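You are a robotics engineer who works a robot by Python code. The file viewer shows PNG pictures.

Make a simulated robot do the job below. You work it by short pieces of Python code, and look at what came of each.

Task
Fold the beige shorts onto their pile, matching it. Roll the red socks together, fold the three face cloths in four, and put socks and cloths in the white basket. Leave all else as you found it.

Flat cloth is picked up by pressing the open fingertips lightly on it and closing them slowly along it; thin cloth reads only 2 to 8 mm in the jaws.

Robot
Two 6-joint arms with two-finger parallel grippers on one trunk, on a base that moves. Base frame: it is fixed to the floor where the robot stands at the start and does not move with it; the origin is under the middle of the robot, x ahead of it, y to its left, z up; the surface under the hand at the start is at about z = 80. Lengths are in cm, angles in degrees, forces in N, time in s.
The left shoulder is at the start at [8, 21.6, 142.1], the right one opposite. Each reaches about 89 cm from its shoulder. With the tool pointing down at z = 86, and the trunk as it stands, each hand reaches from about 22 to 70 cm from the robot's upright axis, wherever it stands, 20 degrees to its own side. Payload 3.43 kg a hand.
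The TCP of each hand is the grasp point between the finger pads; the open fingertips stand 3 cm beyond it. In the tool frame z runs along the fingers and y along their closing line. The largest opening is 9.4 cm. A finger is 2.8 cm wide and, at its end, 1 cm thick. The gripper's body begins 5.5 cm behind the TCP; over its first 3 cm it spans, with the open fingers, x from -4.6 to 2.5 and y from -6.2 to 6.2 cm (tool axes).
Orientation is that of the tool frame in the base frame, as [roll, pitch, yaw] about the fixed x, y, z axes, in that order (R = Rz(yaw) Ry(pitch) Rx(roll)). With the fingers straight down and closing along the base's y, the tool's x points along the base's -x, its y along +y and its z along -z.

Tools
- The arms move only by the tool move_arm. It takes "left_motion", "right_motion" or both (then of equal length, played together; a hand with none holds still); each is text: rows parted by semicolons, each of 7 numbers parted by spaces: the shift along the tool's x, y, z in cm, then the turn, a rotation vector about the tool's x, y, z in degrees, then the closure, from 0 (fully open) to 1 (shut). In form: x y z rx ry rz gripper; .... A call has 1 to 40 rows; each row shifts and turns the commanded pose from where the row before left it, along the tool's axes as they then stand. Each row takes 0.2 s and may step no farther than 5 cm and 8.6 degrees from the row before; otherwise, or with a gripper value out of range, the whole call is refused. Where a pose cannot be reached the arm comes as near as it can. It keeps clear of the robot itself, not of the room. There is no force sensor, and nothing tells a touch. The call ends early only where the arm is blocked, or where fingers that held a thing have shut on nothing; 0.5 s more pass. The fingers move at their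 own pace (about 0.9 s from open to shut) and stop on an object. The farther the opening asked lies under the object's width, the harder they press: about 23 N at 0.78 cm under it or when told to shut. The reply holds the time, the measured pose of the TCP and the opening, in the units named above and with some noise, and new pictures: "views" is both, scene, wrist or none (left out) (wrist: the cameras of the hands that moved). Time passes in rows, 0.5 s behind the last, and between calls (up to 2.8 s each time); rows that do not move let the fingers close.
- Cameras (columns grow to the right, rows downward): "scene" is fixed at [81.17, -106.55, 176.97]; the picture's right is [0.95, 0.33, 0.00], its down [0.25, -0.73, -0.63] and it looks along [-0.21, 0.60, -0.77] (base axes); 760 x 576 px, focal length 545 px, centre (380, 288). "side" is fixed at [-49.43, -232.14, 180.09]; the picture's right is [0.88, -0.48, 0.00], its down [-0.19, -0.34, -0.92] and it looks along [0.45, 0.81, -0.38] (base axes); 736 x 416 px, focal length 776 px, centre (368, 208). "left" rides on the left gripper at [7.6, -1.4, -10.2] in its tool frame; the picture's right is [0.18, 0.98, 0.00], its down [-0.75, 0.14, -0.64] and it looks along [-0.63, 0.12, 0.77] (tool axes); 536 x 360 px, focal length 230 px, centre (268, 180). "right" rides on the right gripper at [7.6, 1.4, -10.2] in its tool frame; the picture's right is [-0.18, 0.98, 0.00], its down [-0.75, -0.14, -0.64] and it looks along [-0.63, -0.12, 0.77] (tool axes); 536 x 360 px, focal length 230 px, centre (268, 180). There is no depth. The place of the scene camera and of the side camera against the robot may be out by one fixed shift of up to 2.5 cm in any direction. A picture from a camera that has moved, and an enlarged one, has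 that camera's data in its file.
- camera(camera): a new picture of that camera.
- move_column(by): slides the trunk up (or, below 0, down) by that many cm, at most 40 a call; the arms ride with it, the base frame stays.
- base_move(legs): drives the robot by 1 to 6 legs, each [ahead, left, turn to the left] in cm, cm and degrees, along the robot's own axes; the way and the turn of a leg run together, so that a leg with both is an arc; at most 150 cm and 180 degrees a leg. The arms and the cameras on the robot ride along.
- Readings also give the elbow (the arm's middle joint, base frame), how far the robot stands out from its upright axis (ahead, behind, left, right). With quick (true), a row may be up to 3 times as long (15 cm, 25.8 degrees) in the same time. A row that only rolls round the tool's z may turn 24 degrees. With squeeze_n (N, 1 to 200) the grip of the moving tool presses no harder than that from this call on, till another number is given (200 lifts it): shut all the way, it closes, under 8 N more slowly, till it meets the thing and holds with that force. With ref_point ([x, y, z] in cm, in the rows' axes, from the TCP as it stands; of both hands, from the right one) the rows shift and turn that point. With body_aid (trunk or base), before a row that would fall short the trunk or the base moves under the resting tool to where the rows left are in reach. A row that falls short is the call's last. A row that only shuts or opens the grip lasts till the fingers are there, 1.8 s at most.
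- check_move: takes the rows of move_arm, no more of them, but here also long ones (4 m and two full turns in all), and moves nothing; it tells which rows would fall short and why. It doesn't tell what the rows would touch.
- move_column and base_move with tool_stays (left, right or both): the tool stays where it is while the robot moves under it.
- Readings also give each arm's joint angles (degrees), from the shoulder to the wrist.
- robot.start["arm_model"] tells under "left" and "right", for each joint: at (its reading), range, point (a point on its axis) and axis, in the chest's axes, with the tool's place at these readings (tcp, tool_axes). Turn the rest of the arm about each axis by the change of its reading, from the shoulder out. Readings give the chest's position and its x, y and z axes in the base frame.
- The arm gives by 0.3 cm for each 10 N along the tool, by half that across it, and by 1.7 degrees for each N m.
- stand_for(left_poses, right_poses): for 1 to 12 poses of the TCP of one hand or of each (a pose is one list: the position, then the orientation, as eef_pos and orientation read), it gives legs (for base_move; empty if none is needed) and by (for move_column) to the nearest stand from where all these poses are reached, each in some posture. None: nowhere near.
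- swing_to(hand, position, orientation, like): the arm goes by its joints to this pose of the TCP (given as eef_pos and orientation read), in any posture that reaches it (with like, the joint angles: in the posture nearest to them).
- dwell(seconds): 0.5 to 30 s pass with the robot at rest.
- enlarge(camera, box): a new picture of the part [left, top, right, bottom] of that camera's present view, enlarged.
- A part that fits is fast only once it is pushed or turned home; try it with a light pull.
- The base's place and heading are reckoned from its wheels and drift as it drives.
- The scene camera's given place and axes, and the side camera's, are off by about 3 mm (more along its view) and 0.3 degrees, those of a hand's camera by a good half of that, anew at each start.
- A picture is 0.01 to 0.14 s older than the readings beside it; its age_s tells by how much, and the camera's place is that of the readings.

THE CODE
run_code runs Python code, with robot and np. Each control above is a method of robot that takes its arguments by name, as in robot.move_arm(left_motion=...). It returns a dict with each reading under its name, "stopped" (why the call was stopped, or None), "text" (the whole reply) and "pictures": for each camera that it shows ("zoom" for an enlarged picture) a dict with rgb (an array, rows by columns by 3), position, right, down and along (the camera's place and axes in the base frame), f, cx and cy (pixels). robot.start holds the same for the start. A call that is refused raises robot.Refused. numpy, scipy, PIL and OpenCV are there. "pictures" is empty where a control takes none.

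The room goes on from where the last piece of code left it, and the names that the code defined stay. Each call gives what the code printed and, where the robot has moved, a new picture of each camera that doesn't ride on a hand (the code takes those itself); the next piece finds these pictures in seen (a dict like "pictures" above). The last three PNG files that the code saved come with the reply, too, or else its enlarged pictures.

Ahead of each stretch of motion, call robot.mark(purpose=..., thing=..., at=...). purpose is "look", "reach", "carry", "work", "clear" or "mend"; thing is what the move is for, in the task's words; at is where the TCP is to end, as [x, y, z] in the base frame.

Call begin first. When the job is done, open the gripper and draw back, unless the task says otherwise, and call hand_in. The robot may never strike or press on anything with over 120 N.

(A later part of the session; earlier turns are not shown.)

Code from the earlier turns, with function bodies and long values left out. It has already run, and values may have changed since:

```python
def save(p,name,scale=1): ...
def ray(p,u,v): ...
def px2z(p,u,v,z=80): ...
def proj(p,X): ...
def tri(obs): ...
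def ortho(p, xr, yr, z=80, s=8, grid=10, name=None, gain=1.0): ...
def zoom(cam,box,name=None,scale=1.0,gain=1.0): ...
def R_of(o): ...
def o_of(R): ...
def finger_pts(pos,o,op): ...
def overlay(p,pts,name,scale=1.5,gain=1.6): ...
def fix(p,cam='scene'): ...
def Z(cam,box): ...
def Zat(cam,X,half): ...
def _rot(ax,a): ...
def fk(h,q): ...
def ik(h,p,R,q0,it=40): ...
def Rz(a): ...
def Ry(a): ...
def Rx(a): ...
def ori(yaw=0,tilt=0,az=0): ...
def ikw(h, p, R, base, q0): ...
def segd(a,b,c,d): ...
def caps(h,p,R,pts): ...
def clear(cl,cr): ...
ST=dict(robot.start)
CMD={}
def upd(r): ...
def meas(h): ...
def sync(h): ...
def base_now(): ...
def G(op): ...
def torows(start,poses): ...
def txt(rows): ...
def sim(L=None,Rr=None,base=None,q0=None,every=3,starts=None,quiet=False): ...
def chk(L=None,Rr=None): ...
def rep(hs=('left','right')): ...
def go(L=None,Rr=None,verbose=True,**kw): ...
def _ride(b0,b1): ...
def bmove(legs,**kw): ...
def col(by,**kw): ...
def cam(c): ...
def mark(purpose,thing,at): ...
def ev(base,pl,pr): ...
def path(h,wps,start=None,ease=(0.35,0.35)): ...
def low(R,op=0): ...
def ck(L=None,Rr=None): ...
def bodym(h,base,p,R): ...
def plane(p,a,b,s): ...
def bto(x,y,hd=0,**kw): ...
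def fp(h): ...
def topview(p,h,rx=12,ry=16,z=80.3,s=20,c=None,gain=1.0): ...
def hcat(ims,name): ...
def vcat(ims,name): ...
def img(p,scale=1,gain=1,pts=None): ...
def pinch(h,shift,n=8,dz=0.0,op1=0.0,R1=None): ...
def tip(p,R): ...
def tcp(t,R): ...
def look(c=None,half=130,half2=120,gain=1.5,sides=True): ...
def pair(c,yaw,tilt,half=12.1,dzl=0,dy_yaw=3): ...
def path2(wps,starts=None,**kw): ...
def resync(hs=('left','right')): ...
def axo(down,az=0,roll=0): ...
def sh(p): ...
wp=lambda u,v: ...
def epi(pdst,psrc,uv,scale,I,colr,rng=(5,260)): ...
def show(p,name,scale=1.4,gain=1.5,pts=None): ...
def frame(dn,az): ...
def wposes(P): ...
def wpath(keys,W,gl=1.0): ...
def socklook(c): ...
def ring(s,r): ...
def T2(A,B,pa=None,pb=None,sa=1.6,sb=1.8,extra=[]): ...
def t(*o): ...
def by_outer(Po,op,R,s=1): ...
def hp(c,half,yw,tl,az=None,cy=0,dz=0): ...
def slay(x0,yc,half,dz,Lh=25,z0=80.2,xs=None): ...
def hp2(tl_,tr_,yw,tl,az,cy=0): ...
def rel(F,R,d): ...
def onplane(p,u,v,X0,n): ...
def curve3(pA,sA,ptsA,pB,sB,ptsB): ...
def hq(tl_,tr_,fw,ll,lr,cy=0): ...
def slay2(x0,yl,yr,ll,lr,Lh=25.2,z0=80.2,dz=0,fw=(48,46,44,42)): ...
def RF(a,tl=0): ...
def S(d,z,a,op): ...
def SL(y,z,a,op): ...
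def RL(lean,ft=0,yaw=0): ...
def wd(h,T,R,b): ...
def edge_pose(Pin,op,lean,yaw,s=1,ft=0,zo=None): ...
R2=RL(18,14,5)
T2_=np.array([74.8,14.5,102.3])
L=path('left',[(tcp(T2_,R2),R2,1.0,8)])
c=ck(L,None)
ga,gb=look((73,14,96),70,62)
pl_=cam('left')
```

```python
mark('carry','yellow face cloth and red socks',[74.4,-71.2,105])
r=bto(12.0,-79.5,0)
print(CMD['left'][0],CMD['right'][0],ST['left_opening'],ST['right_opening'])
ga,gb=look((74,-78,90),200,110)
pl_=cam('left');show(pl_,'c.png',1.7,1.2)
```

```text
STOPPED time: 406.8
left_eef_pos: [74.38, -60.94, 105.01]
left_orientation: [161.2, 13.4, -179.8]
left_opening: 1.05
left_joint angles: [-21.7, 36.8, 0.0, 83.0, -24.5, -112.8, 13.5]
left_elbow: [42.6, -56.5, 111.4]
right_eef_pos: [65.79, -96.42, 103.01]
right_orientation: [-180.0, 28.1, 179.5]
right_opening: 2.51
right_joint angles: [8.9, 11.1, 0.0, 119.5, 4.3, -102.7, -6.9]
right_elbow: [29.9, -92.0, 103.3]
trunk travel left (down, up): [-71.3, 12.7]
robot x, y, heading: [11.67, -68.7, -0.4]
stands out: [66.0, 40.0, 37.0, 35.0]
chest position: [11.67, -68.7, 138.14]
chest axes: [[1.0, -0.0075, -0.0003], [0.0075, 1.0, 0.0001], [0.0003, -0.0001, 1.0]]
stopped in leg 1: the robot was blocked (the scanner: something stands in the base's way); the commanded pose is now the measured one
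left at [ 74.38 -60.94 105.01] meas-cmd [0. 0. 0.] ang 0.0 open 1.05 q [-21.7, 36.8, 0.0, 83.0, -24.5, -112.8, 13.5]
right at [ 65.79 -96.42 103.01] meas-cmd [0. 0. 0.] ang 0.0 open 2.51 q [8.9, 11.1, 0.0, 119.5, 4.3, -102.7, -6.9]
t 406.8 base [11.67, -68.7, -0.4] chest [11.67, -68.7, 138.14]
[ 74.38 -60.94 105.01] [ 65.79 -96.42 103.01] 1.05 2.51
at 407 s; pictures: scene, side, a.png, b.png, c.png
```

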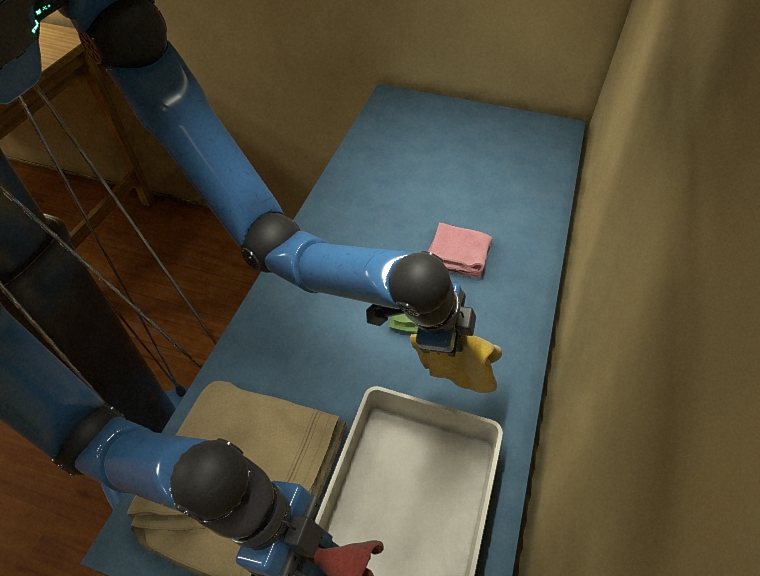

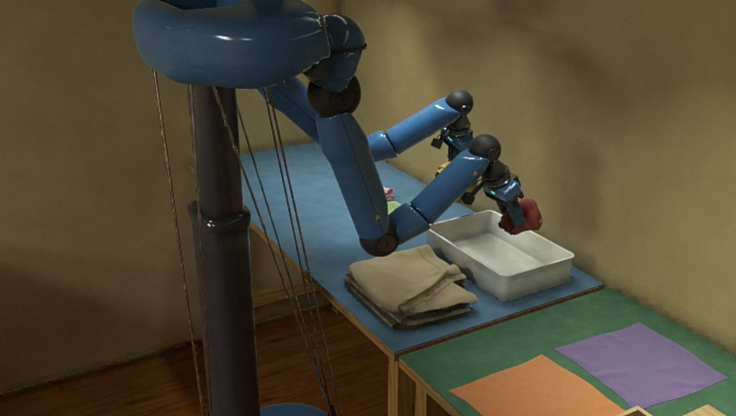

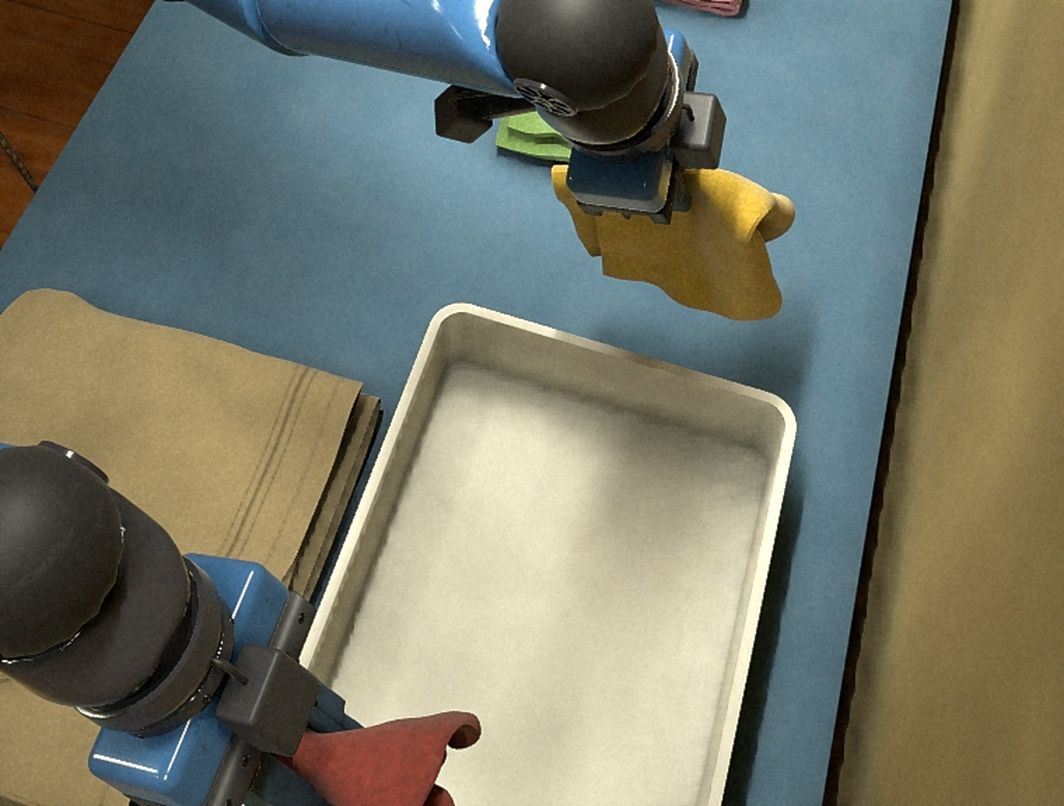

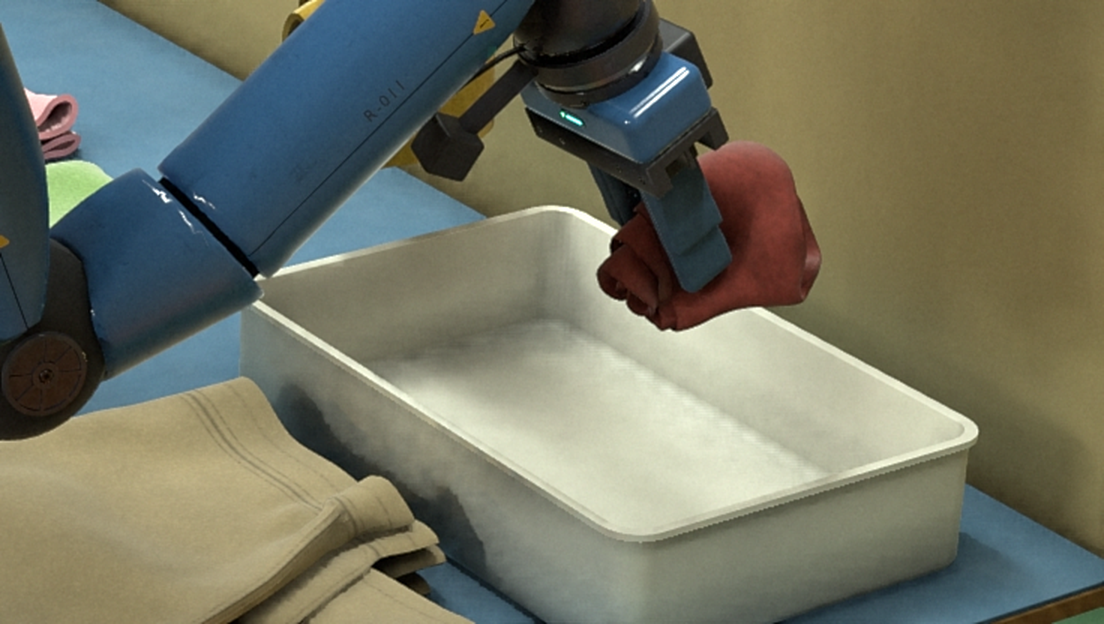

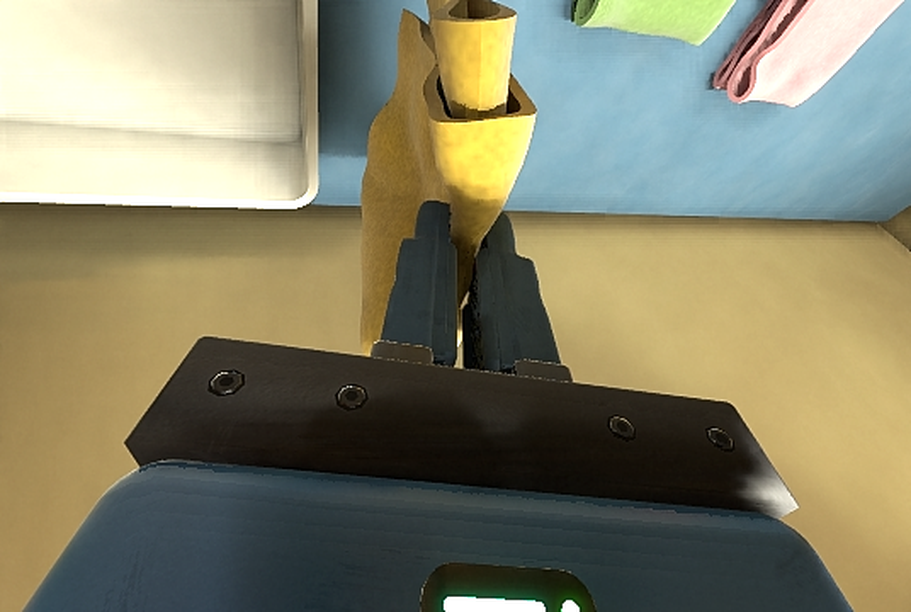

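```python
pr=cam('right');
rim=[np.array([x,y,88.]) for x in (63.3,86.4) for y in np.arange(-99.2,-63,5.96)]+[np.array([x,y,88.]) for y in (-63.4,-99.2) for x in np.arange(63.3,86.5,3.85)]
hcat([img(pr,1.5,1.2,rim),img(pl_,1.5,1.0,rim)],'c.png')
ga=Zat('scene',(74,-80,88),190);show(ga,'a.png',1.4,1.2,pts=rim+list(fp('left'))+list(fp('right')))
gb=Zat('side',(70,-92,98),62);show(gb,'b.png',1.5,1.4,pts=rim+list(fp('right')))
```

```text
at 407 s; pictures: c.png, a.png, b.png
```

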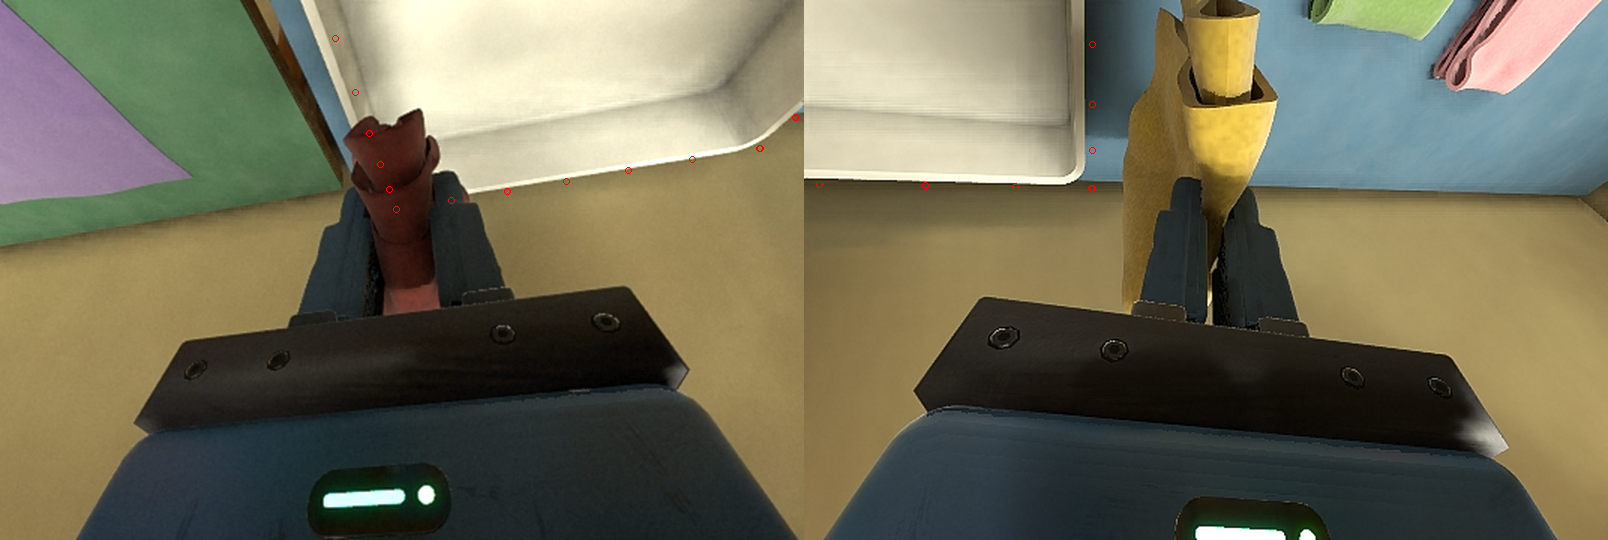

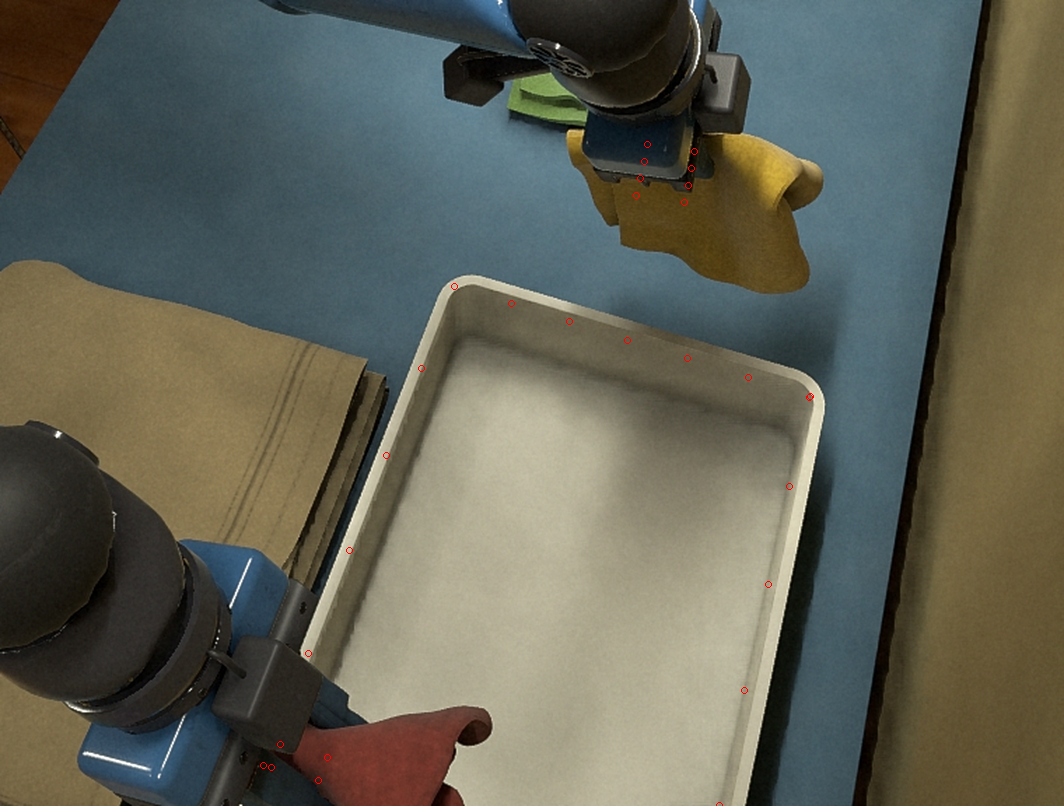

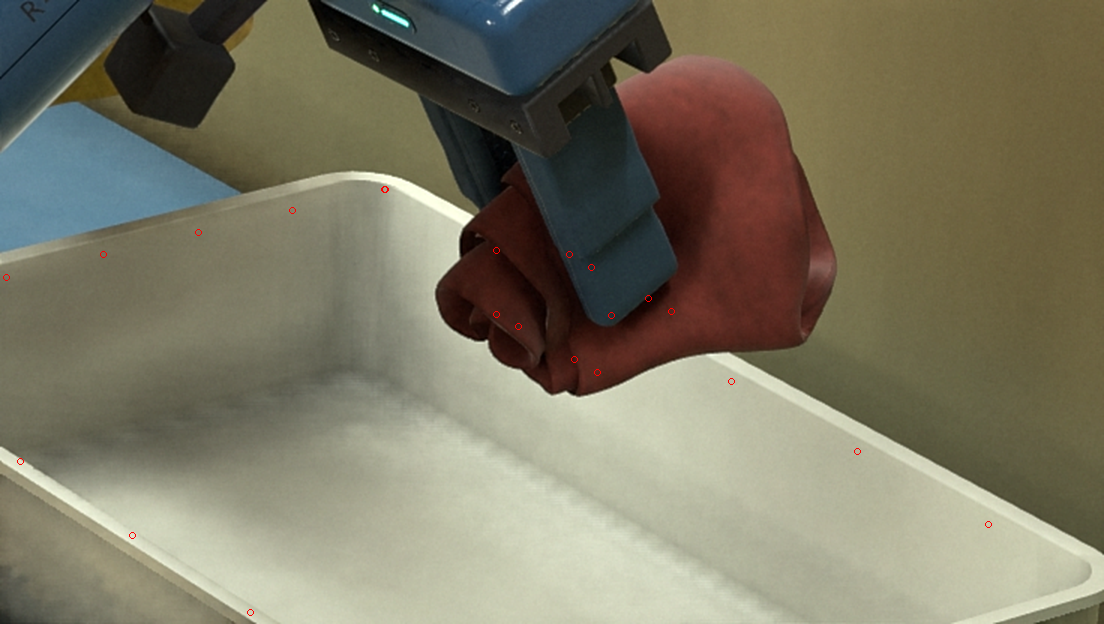

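```python
def orth(p,xr,yr,z,s=18,gain=1.0):
    import cv2
    xs=np.arange(xr[1],xr[0],-1/s);ys=np.arange(yr[1],yr[0],-1/s)
    X,Y=np.meshgrid(xs,ys,indexing='ij')
    P=np.stack([X,Y,np.full_like(X,z)],-1)-np.array(p['position'])
    a=P@np.array(p['along']);u=p['cx']+p['f']*(P@np.array(p['right']))/a;v=p['cy']+p['f']*(P@np.array(p['down']))/a
    u[a<=0]=-10
    im=cv2.remap(np.ascontiguousarray(p['rgb']),(u-0.5).astype('float32'),(v-0.5).astype('float32'),cv2.INTER_LINEAR)
    im=np.clip(im.astype(float)*gain,0,255).astype('uint8')
    for x in range(int(np.ceil(xr[0]/5))*5,int(xr[1])+1,5):
        r_=int((xr[1]-x)*s);cv2.line(im,(0,r_),(im.shape[1],r_),(255,0,0),1);cv2.putText(im,str(x),(2,r_-2),0,0.45,(255,255,0),1)
    for y in range(int(np.ceil(yr[0]/5))*5,int(yr[1])+1,5):
        c_=int((yr[1]-y)*s);cv2.line(im,(c_,0),(c_,im.shape[0]),(255,0,0),1);cv2.putText(im,str(y),(c_+2,12),0,0.45,(255,255,0),1)
    return im
from PIL import Image
def sv(ims,name,ax=1): Image.fromarray(np.concatenate(ims,ax)).save(name)
A=orth(pl_,(58,91),(-105,-58),88,20,0.85);B=orth(pr,(58,91),(-105,-58),88,20,0.85);C=orth(Zat('scene',(74,-80,88),190),(58,91),(-105,-58),88,20,1.0)
sv([A],'a.png');sv([B],'b.png');sv([C],'c.png')
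```

```text
at 407 s; pictures: a.png, b.png, c.png
```

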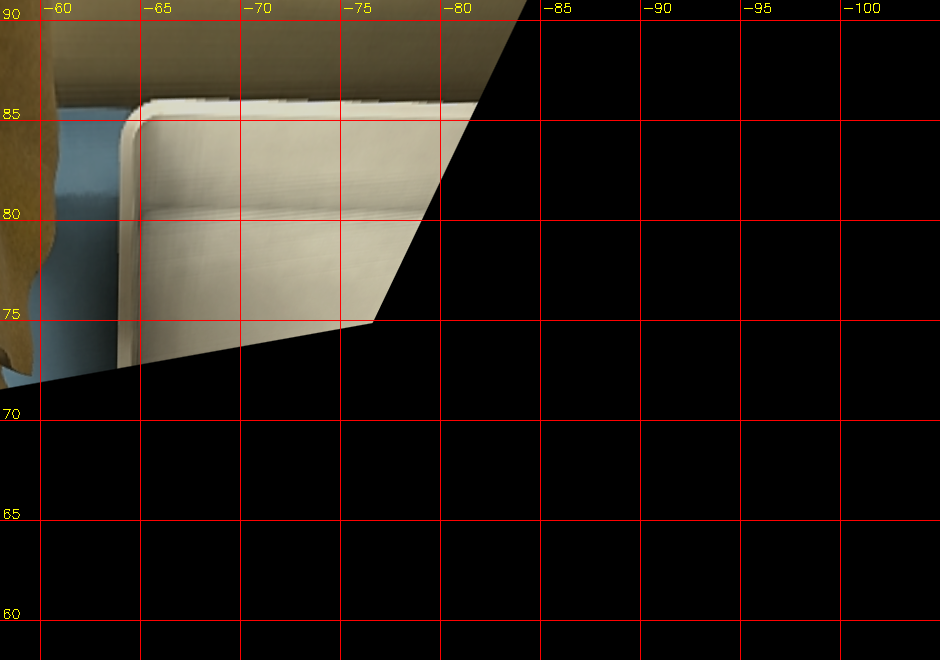

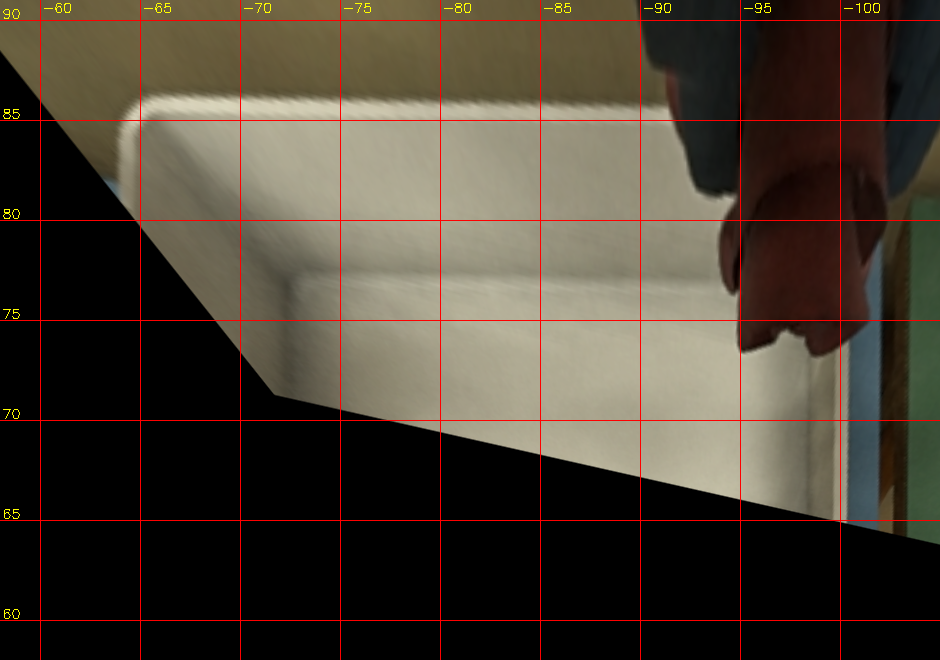

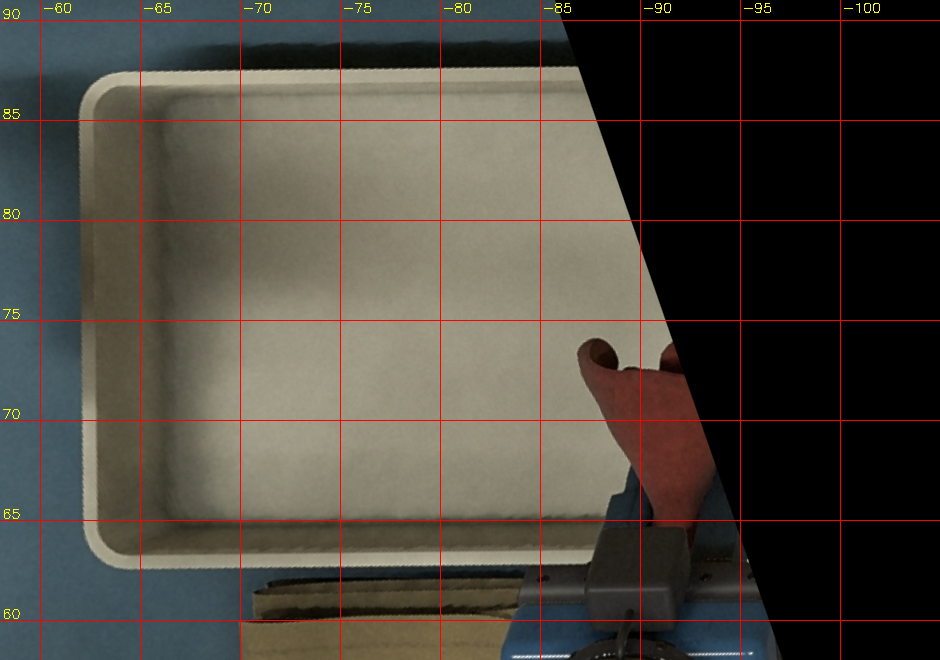

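```python
OFF=np.array([-1.5,-1.8,0])
g=CMD['right'][2];print('grip cmd',g,CMD['left'][2])
RS=RL(-4,22,0)
TS=np.array([78.0,-83.8,86.5])
Rr=path('right',[(tcp([75.5,-87,95],RL(-2,25,0)),RL(-2,25,0),g,5),(tcp(TS,RS),RS,g,5)])
sim(None,Rr,every=3)
c=ck(None,Rr);print(c)
```

```text
grip cmd 0.851063829787234 1.0
 0 |r p[67, -95, 102] q[7, 12, 117, 3, -102, -5] ez104 dq3 clr20
 3 |r p[73, -88, 99] q[-4, 19, 101, -3, -94, 2] ez105 dq6 clr12
 6 |r p[76, -85, 94] q[-8, 22, 87, -5, -86, 6] ez106 dq5 clr10
 9 |r p[77, -84, 89] q[-10, 25, 75, -7, -78, 9] ez107 dq3 clr8
right rows 10 max step 3.5 cm 0.7 deg; worst ik 0.00, min clearance 7.6
every row is in reach
at 407 s; pictures: scene, side
```

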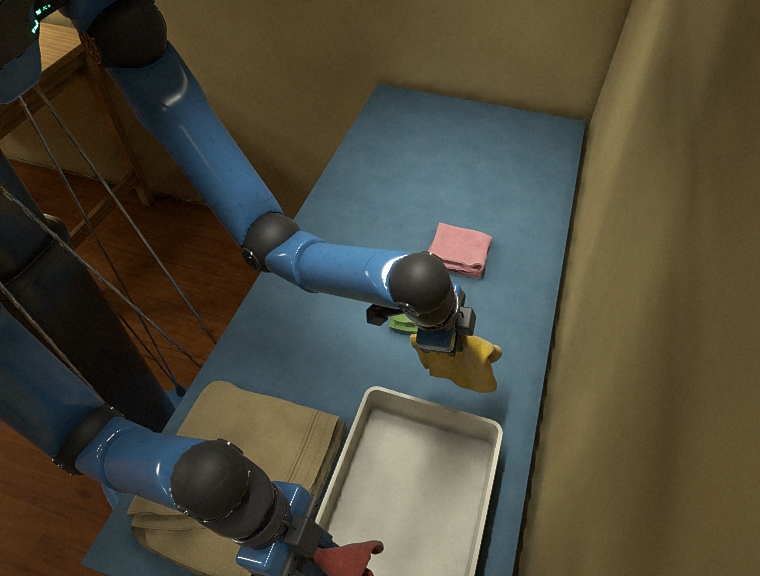

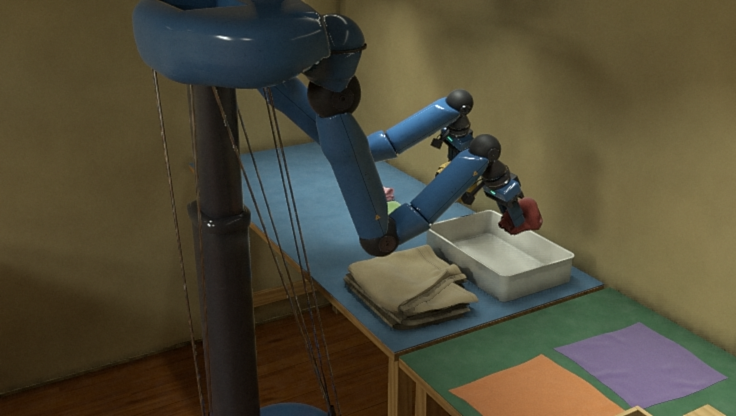

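```python
mark('carry','red socks',[77.2,-82.5,85.5])
r=go(None,Rr)
ga=Zat('scene',(79,-82,85),80);show(ga,'a.png',1.4,1.1)
gb=Zat('side',(78,-82,88),62);show(gb,'b.png',1.5,1.3)
pr=cam('right');pl_=cam('left');hcat([img(pr,1.5,1.1),img(pl_,1.5,1.0)],'c.png')
```

```text
right at [ 76.87 -83.61  89.25] meas-cmd [-0.01 -0.   -0.02] ang 0.1 open 2.51 q [-9.6, 24.5, 0.0, 74.9, -7.2, -78.2, 8.5]
t 409.4 base [11.67, -68.7, -0.4] chest [11.66, -68.7, 138.14]
at 410 s; pictures: scene, side, a.png, b.png, c.png
```

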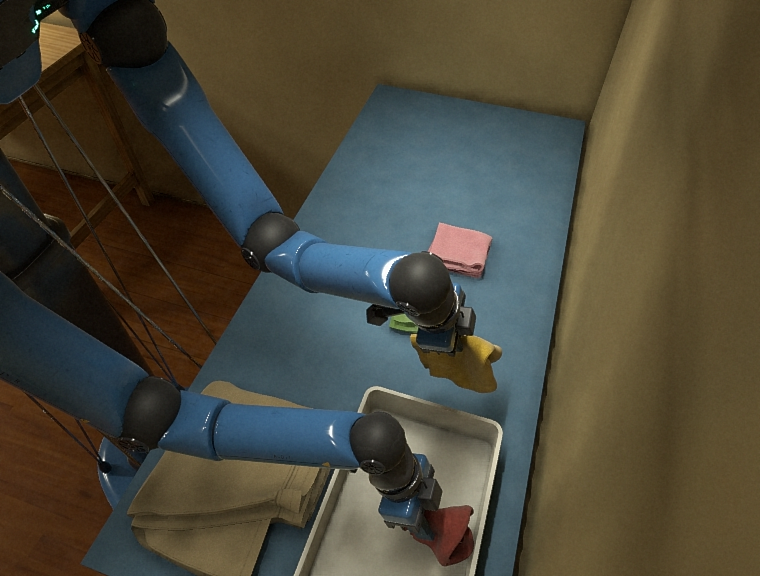

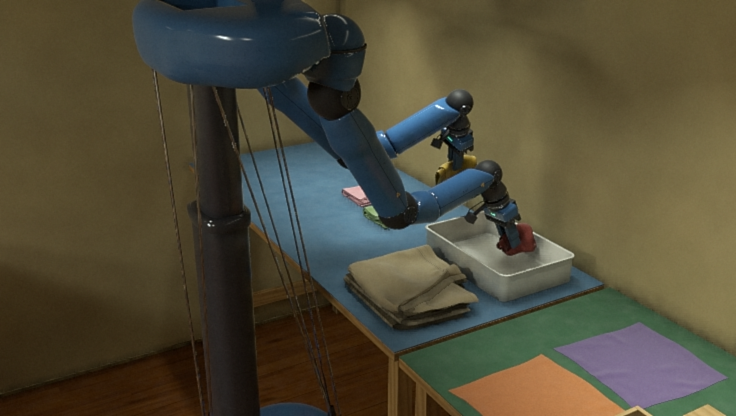

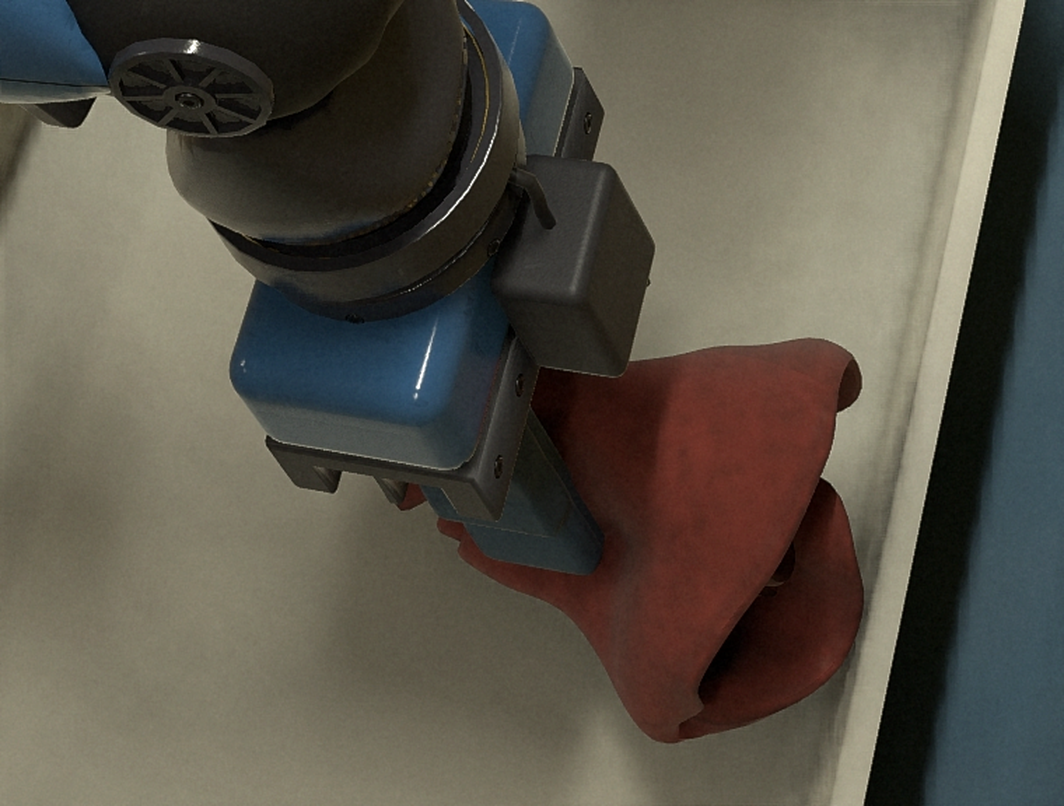

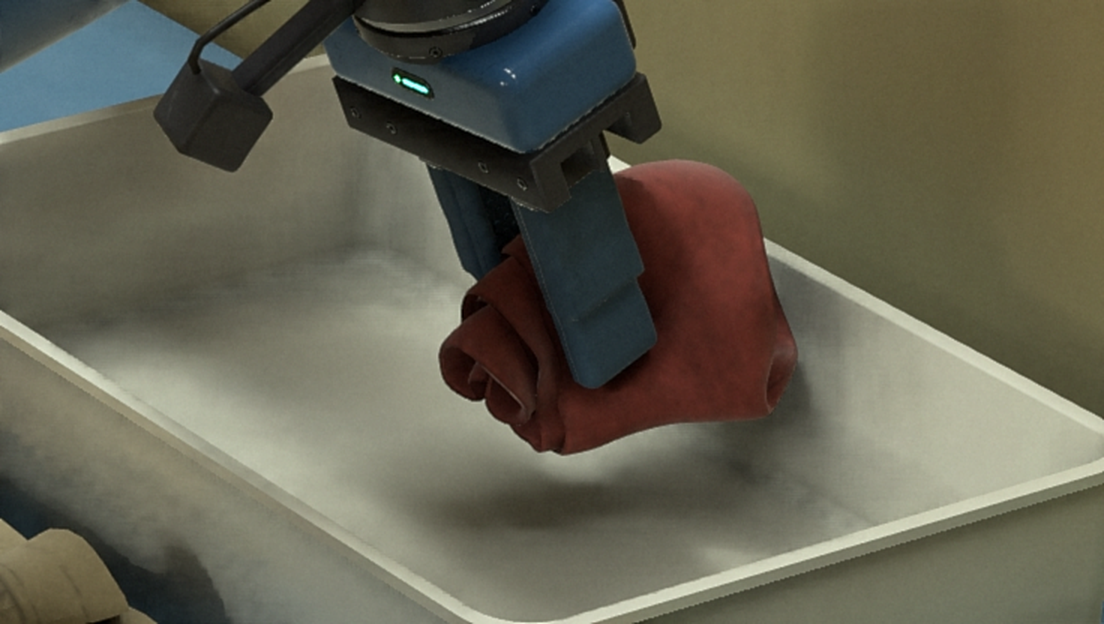

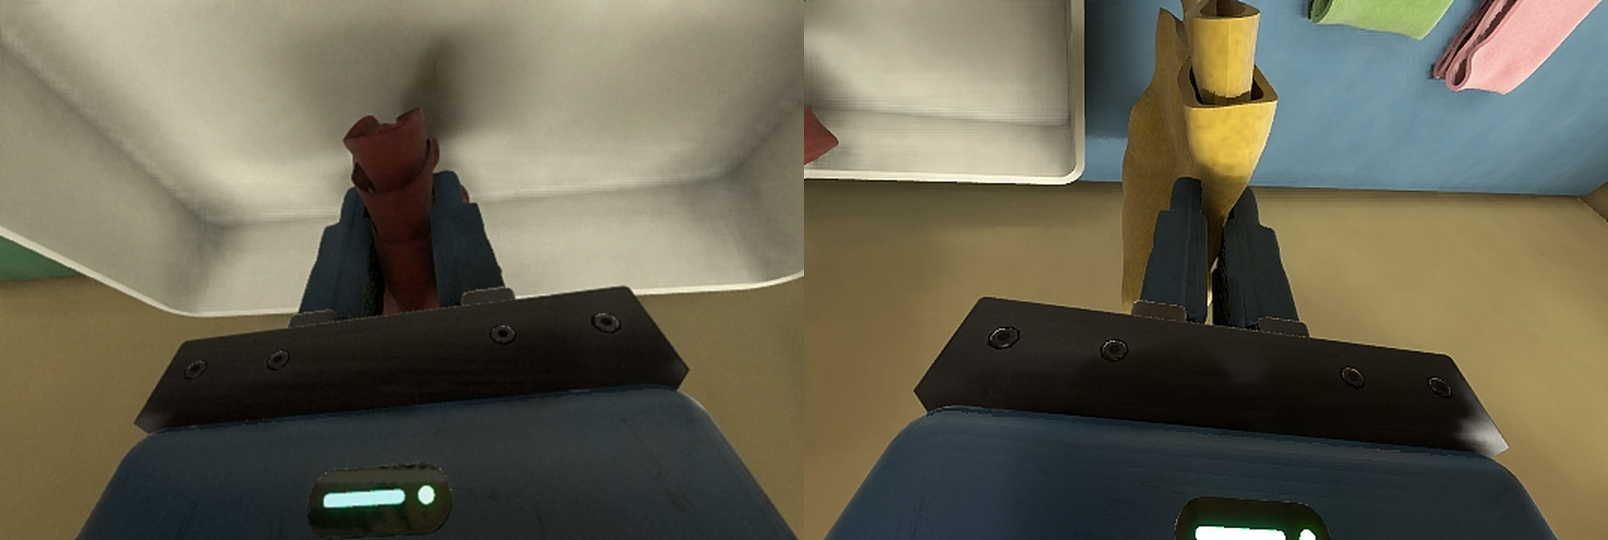

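```python
RS2=RL(-13,20,0)
TS2=np.array([77.9,-82.9,82.9])
Rr=path('right',[(tcp(TS2,RS2),RS2,g,6)])
P=Rr[-1][0]
Rr+=[(P+np.array([0,0.1*i,-0.05*i]),RS2,G(o)) for i,o in enumerate([2.9,3.6,4.4,5.2,6.0],1)]
sim(None,Rr,every=5)
c=ck(None,Rr);print(c, Rr[-1][0][2]-low(RS2,6))
if 'every row' in c:
    r=go(None,Rr)
    ga=Zat('scene',(79,-82,85),80);show(ga,'a.png',1.4,1.1)
    gb=Zat('side',(78,-82,86),62);show(gb,'b.png',1.5,1.3)
    pr=cam('right');show(pr,'c.png',1.7,1.2)
```

```text
0 |r p[77, -83, 89] q[-10, 25, 73, -9, -78, 9] ez107 dq2 clr7
 5 |r p[77, -82, 86] q[-14, 28, 63, -17, -74, 14] ez108 dq2 clr5
10 |r p[77, -82, 85] q[-15, 28, 62, -18, -74, 15] ez108 dq0 clr4
right rows 11 max step 0.8 cm 1.5 deg; worst ik 0.00, min clearance 4.4
every row is in reach 81.42578399873462
right at [ 76.84 -81.71  85.39] meas-cmd [-0.03  0.06 -0.01] ang 0.1 open 5.96 q [-14.8, 27.8, 0.0, 62.3, -17.6, -73.9, 14.7]
t 413.1 base [11.67, -68.7, -0.4] chest [11.67, -68.69, 138.14]
at 414 s; pictures: scene, side, a.png, b.png, c.png
```

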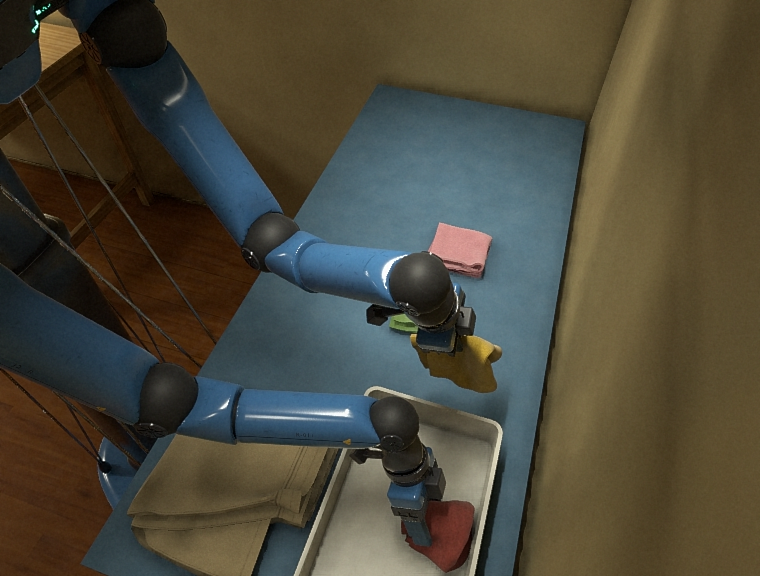

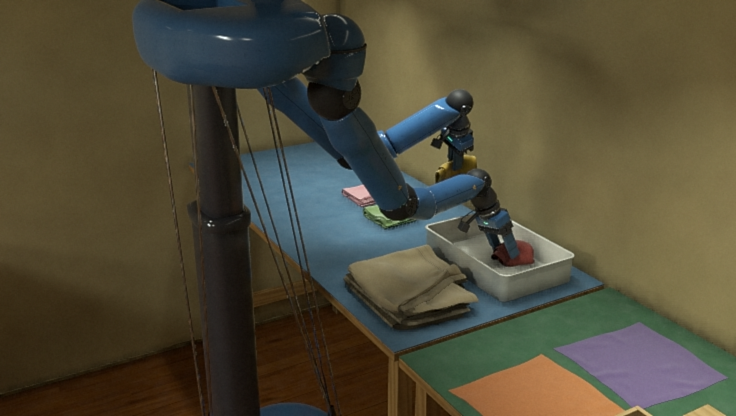

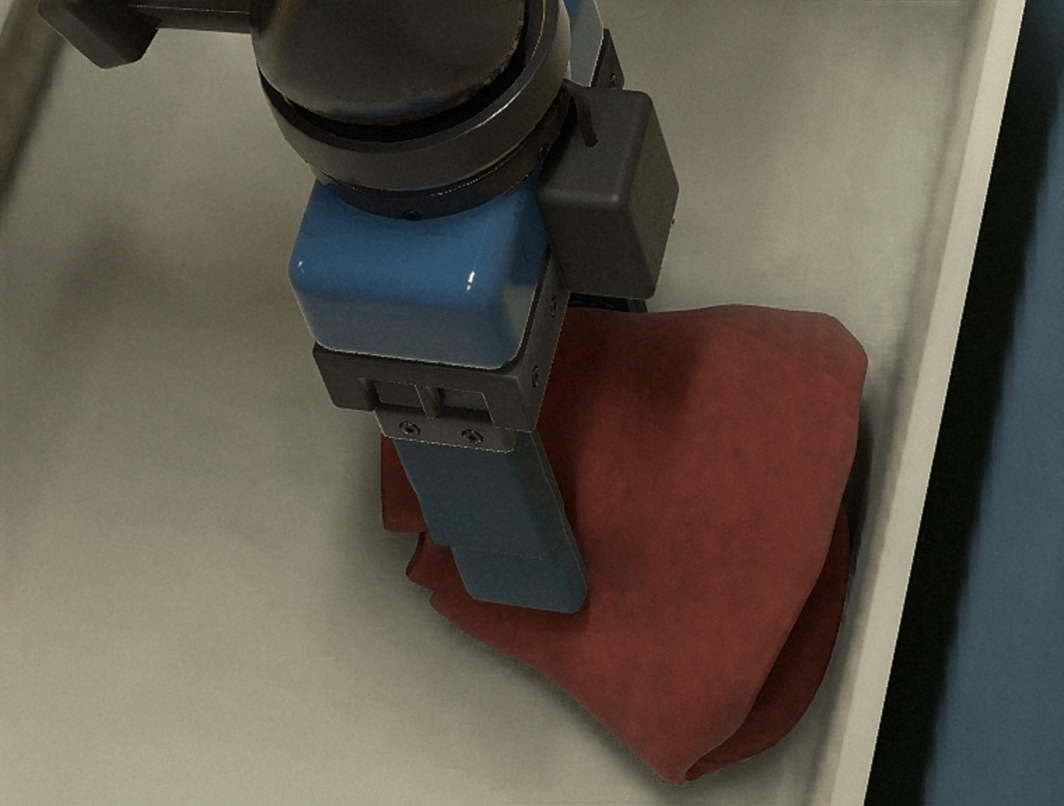

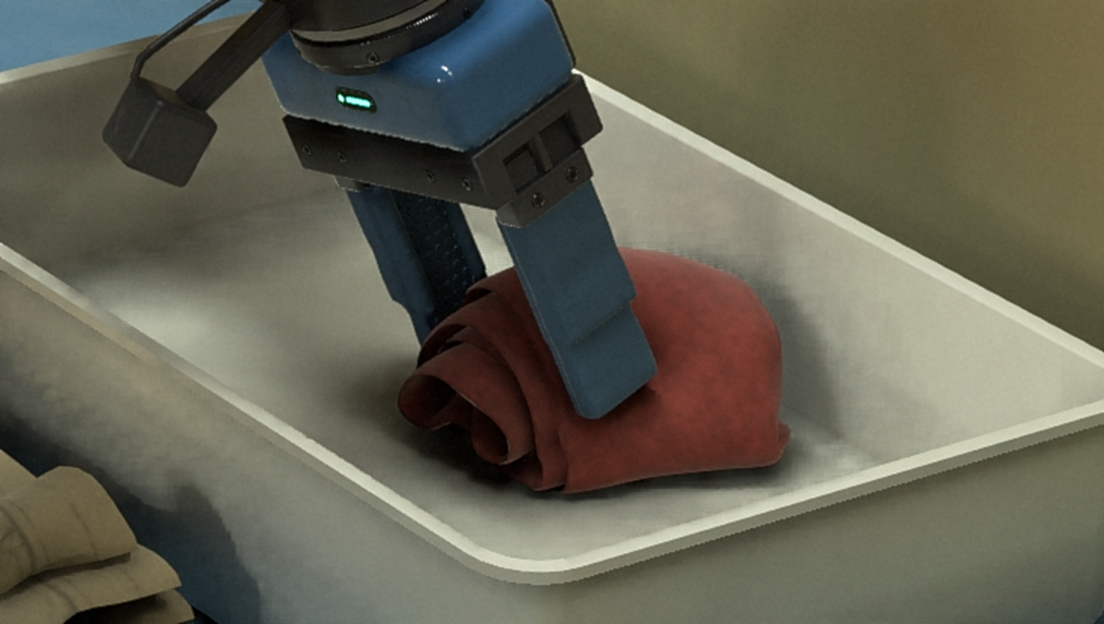

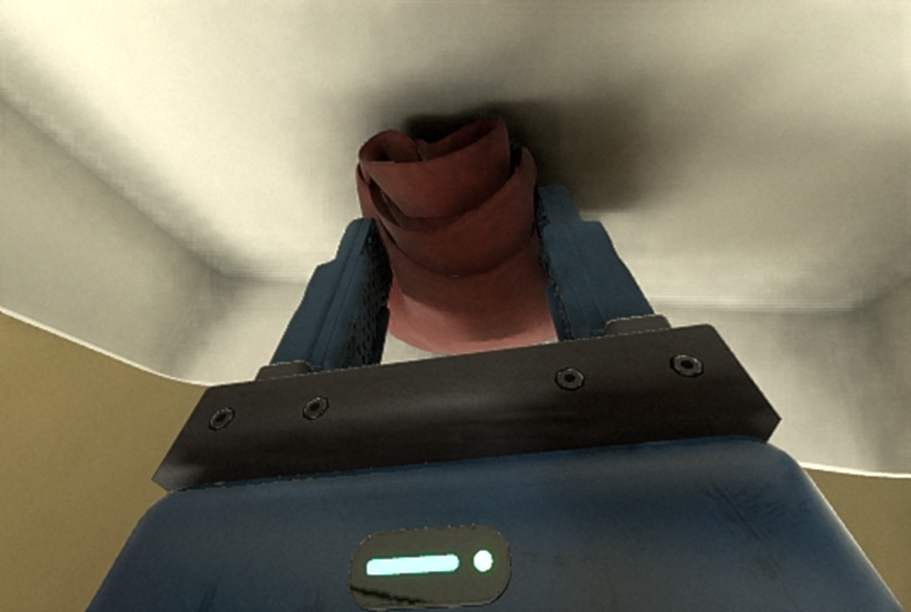

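```python
mark('clear','red socks',[74.5,-84,96])
P=CMD['right'][0]
Rr=[(P+np.array([0,-0.1*i,0.15*i]),RS2,G(o)) for i,o in enumerate([7.0,8.0,9.0],1)]
RS3=RL(-4,18,0)
Rr+=path('right',[(P+np.array([-0.8,-0.2,4]),RL(-10,20,0),G(9.2),3),(P+np.array([-2.5,-2.0,11]),RS3,G(9.2),4)],start=Rr[-1])
sim(None,Rr,every=5)
c=ck(None,Rr);print(c)
if 'every row' in c:
    r=go(None,Rr)
    ga=Zat('scene',(79,-82,85),80);show(ga,'a.png',1.4,1.1)
    gb=Zat('side',(78,-82,86),62);show(gb,'b.png',1.5,1.3)
    pr=cam('right');show(pr,'c.png',1.7,1.2)
```

```text
0 |r p[77, -82, 86] q[-15, 28, 62, -17, -74, 14] ez108 dq0 clr4
 5 |r p[76, -82, 89] q[-14, 26, 73, -14, -82, 11] ez107 dq4 clr4
 9 |r p[74, -84, 96] q[-10, 25, 88, -7, -96, 7] ez107 dq2 clr7
right rows 10 max step 2.3 cm 1.6 deg; worst ik 0.00, min clearance 4.1
every row is in reach
right at [ 74.36 -83.7   96.41] meas-cmd [-0.01  0.07  0.01] ang 0.2 open 9.04 q [-9.8, 24.6, 0.0, 88.6, -6.7, -95.8, 6.9]
t 417.1 base [11.67, -68.7, -0.4] chest [11.67, -68.69, 138.14]
at 417 s; pictures: scene, side, a.png, b.png, c.png
```

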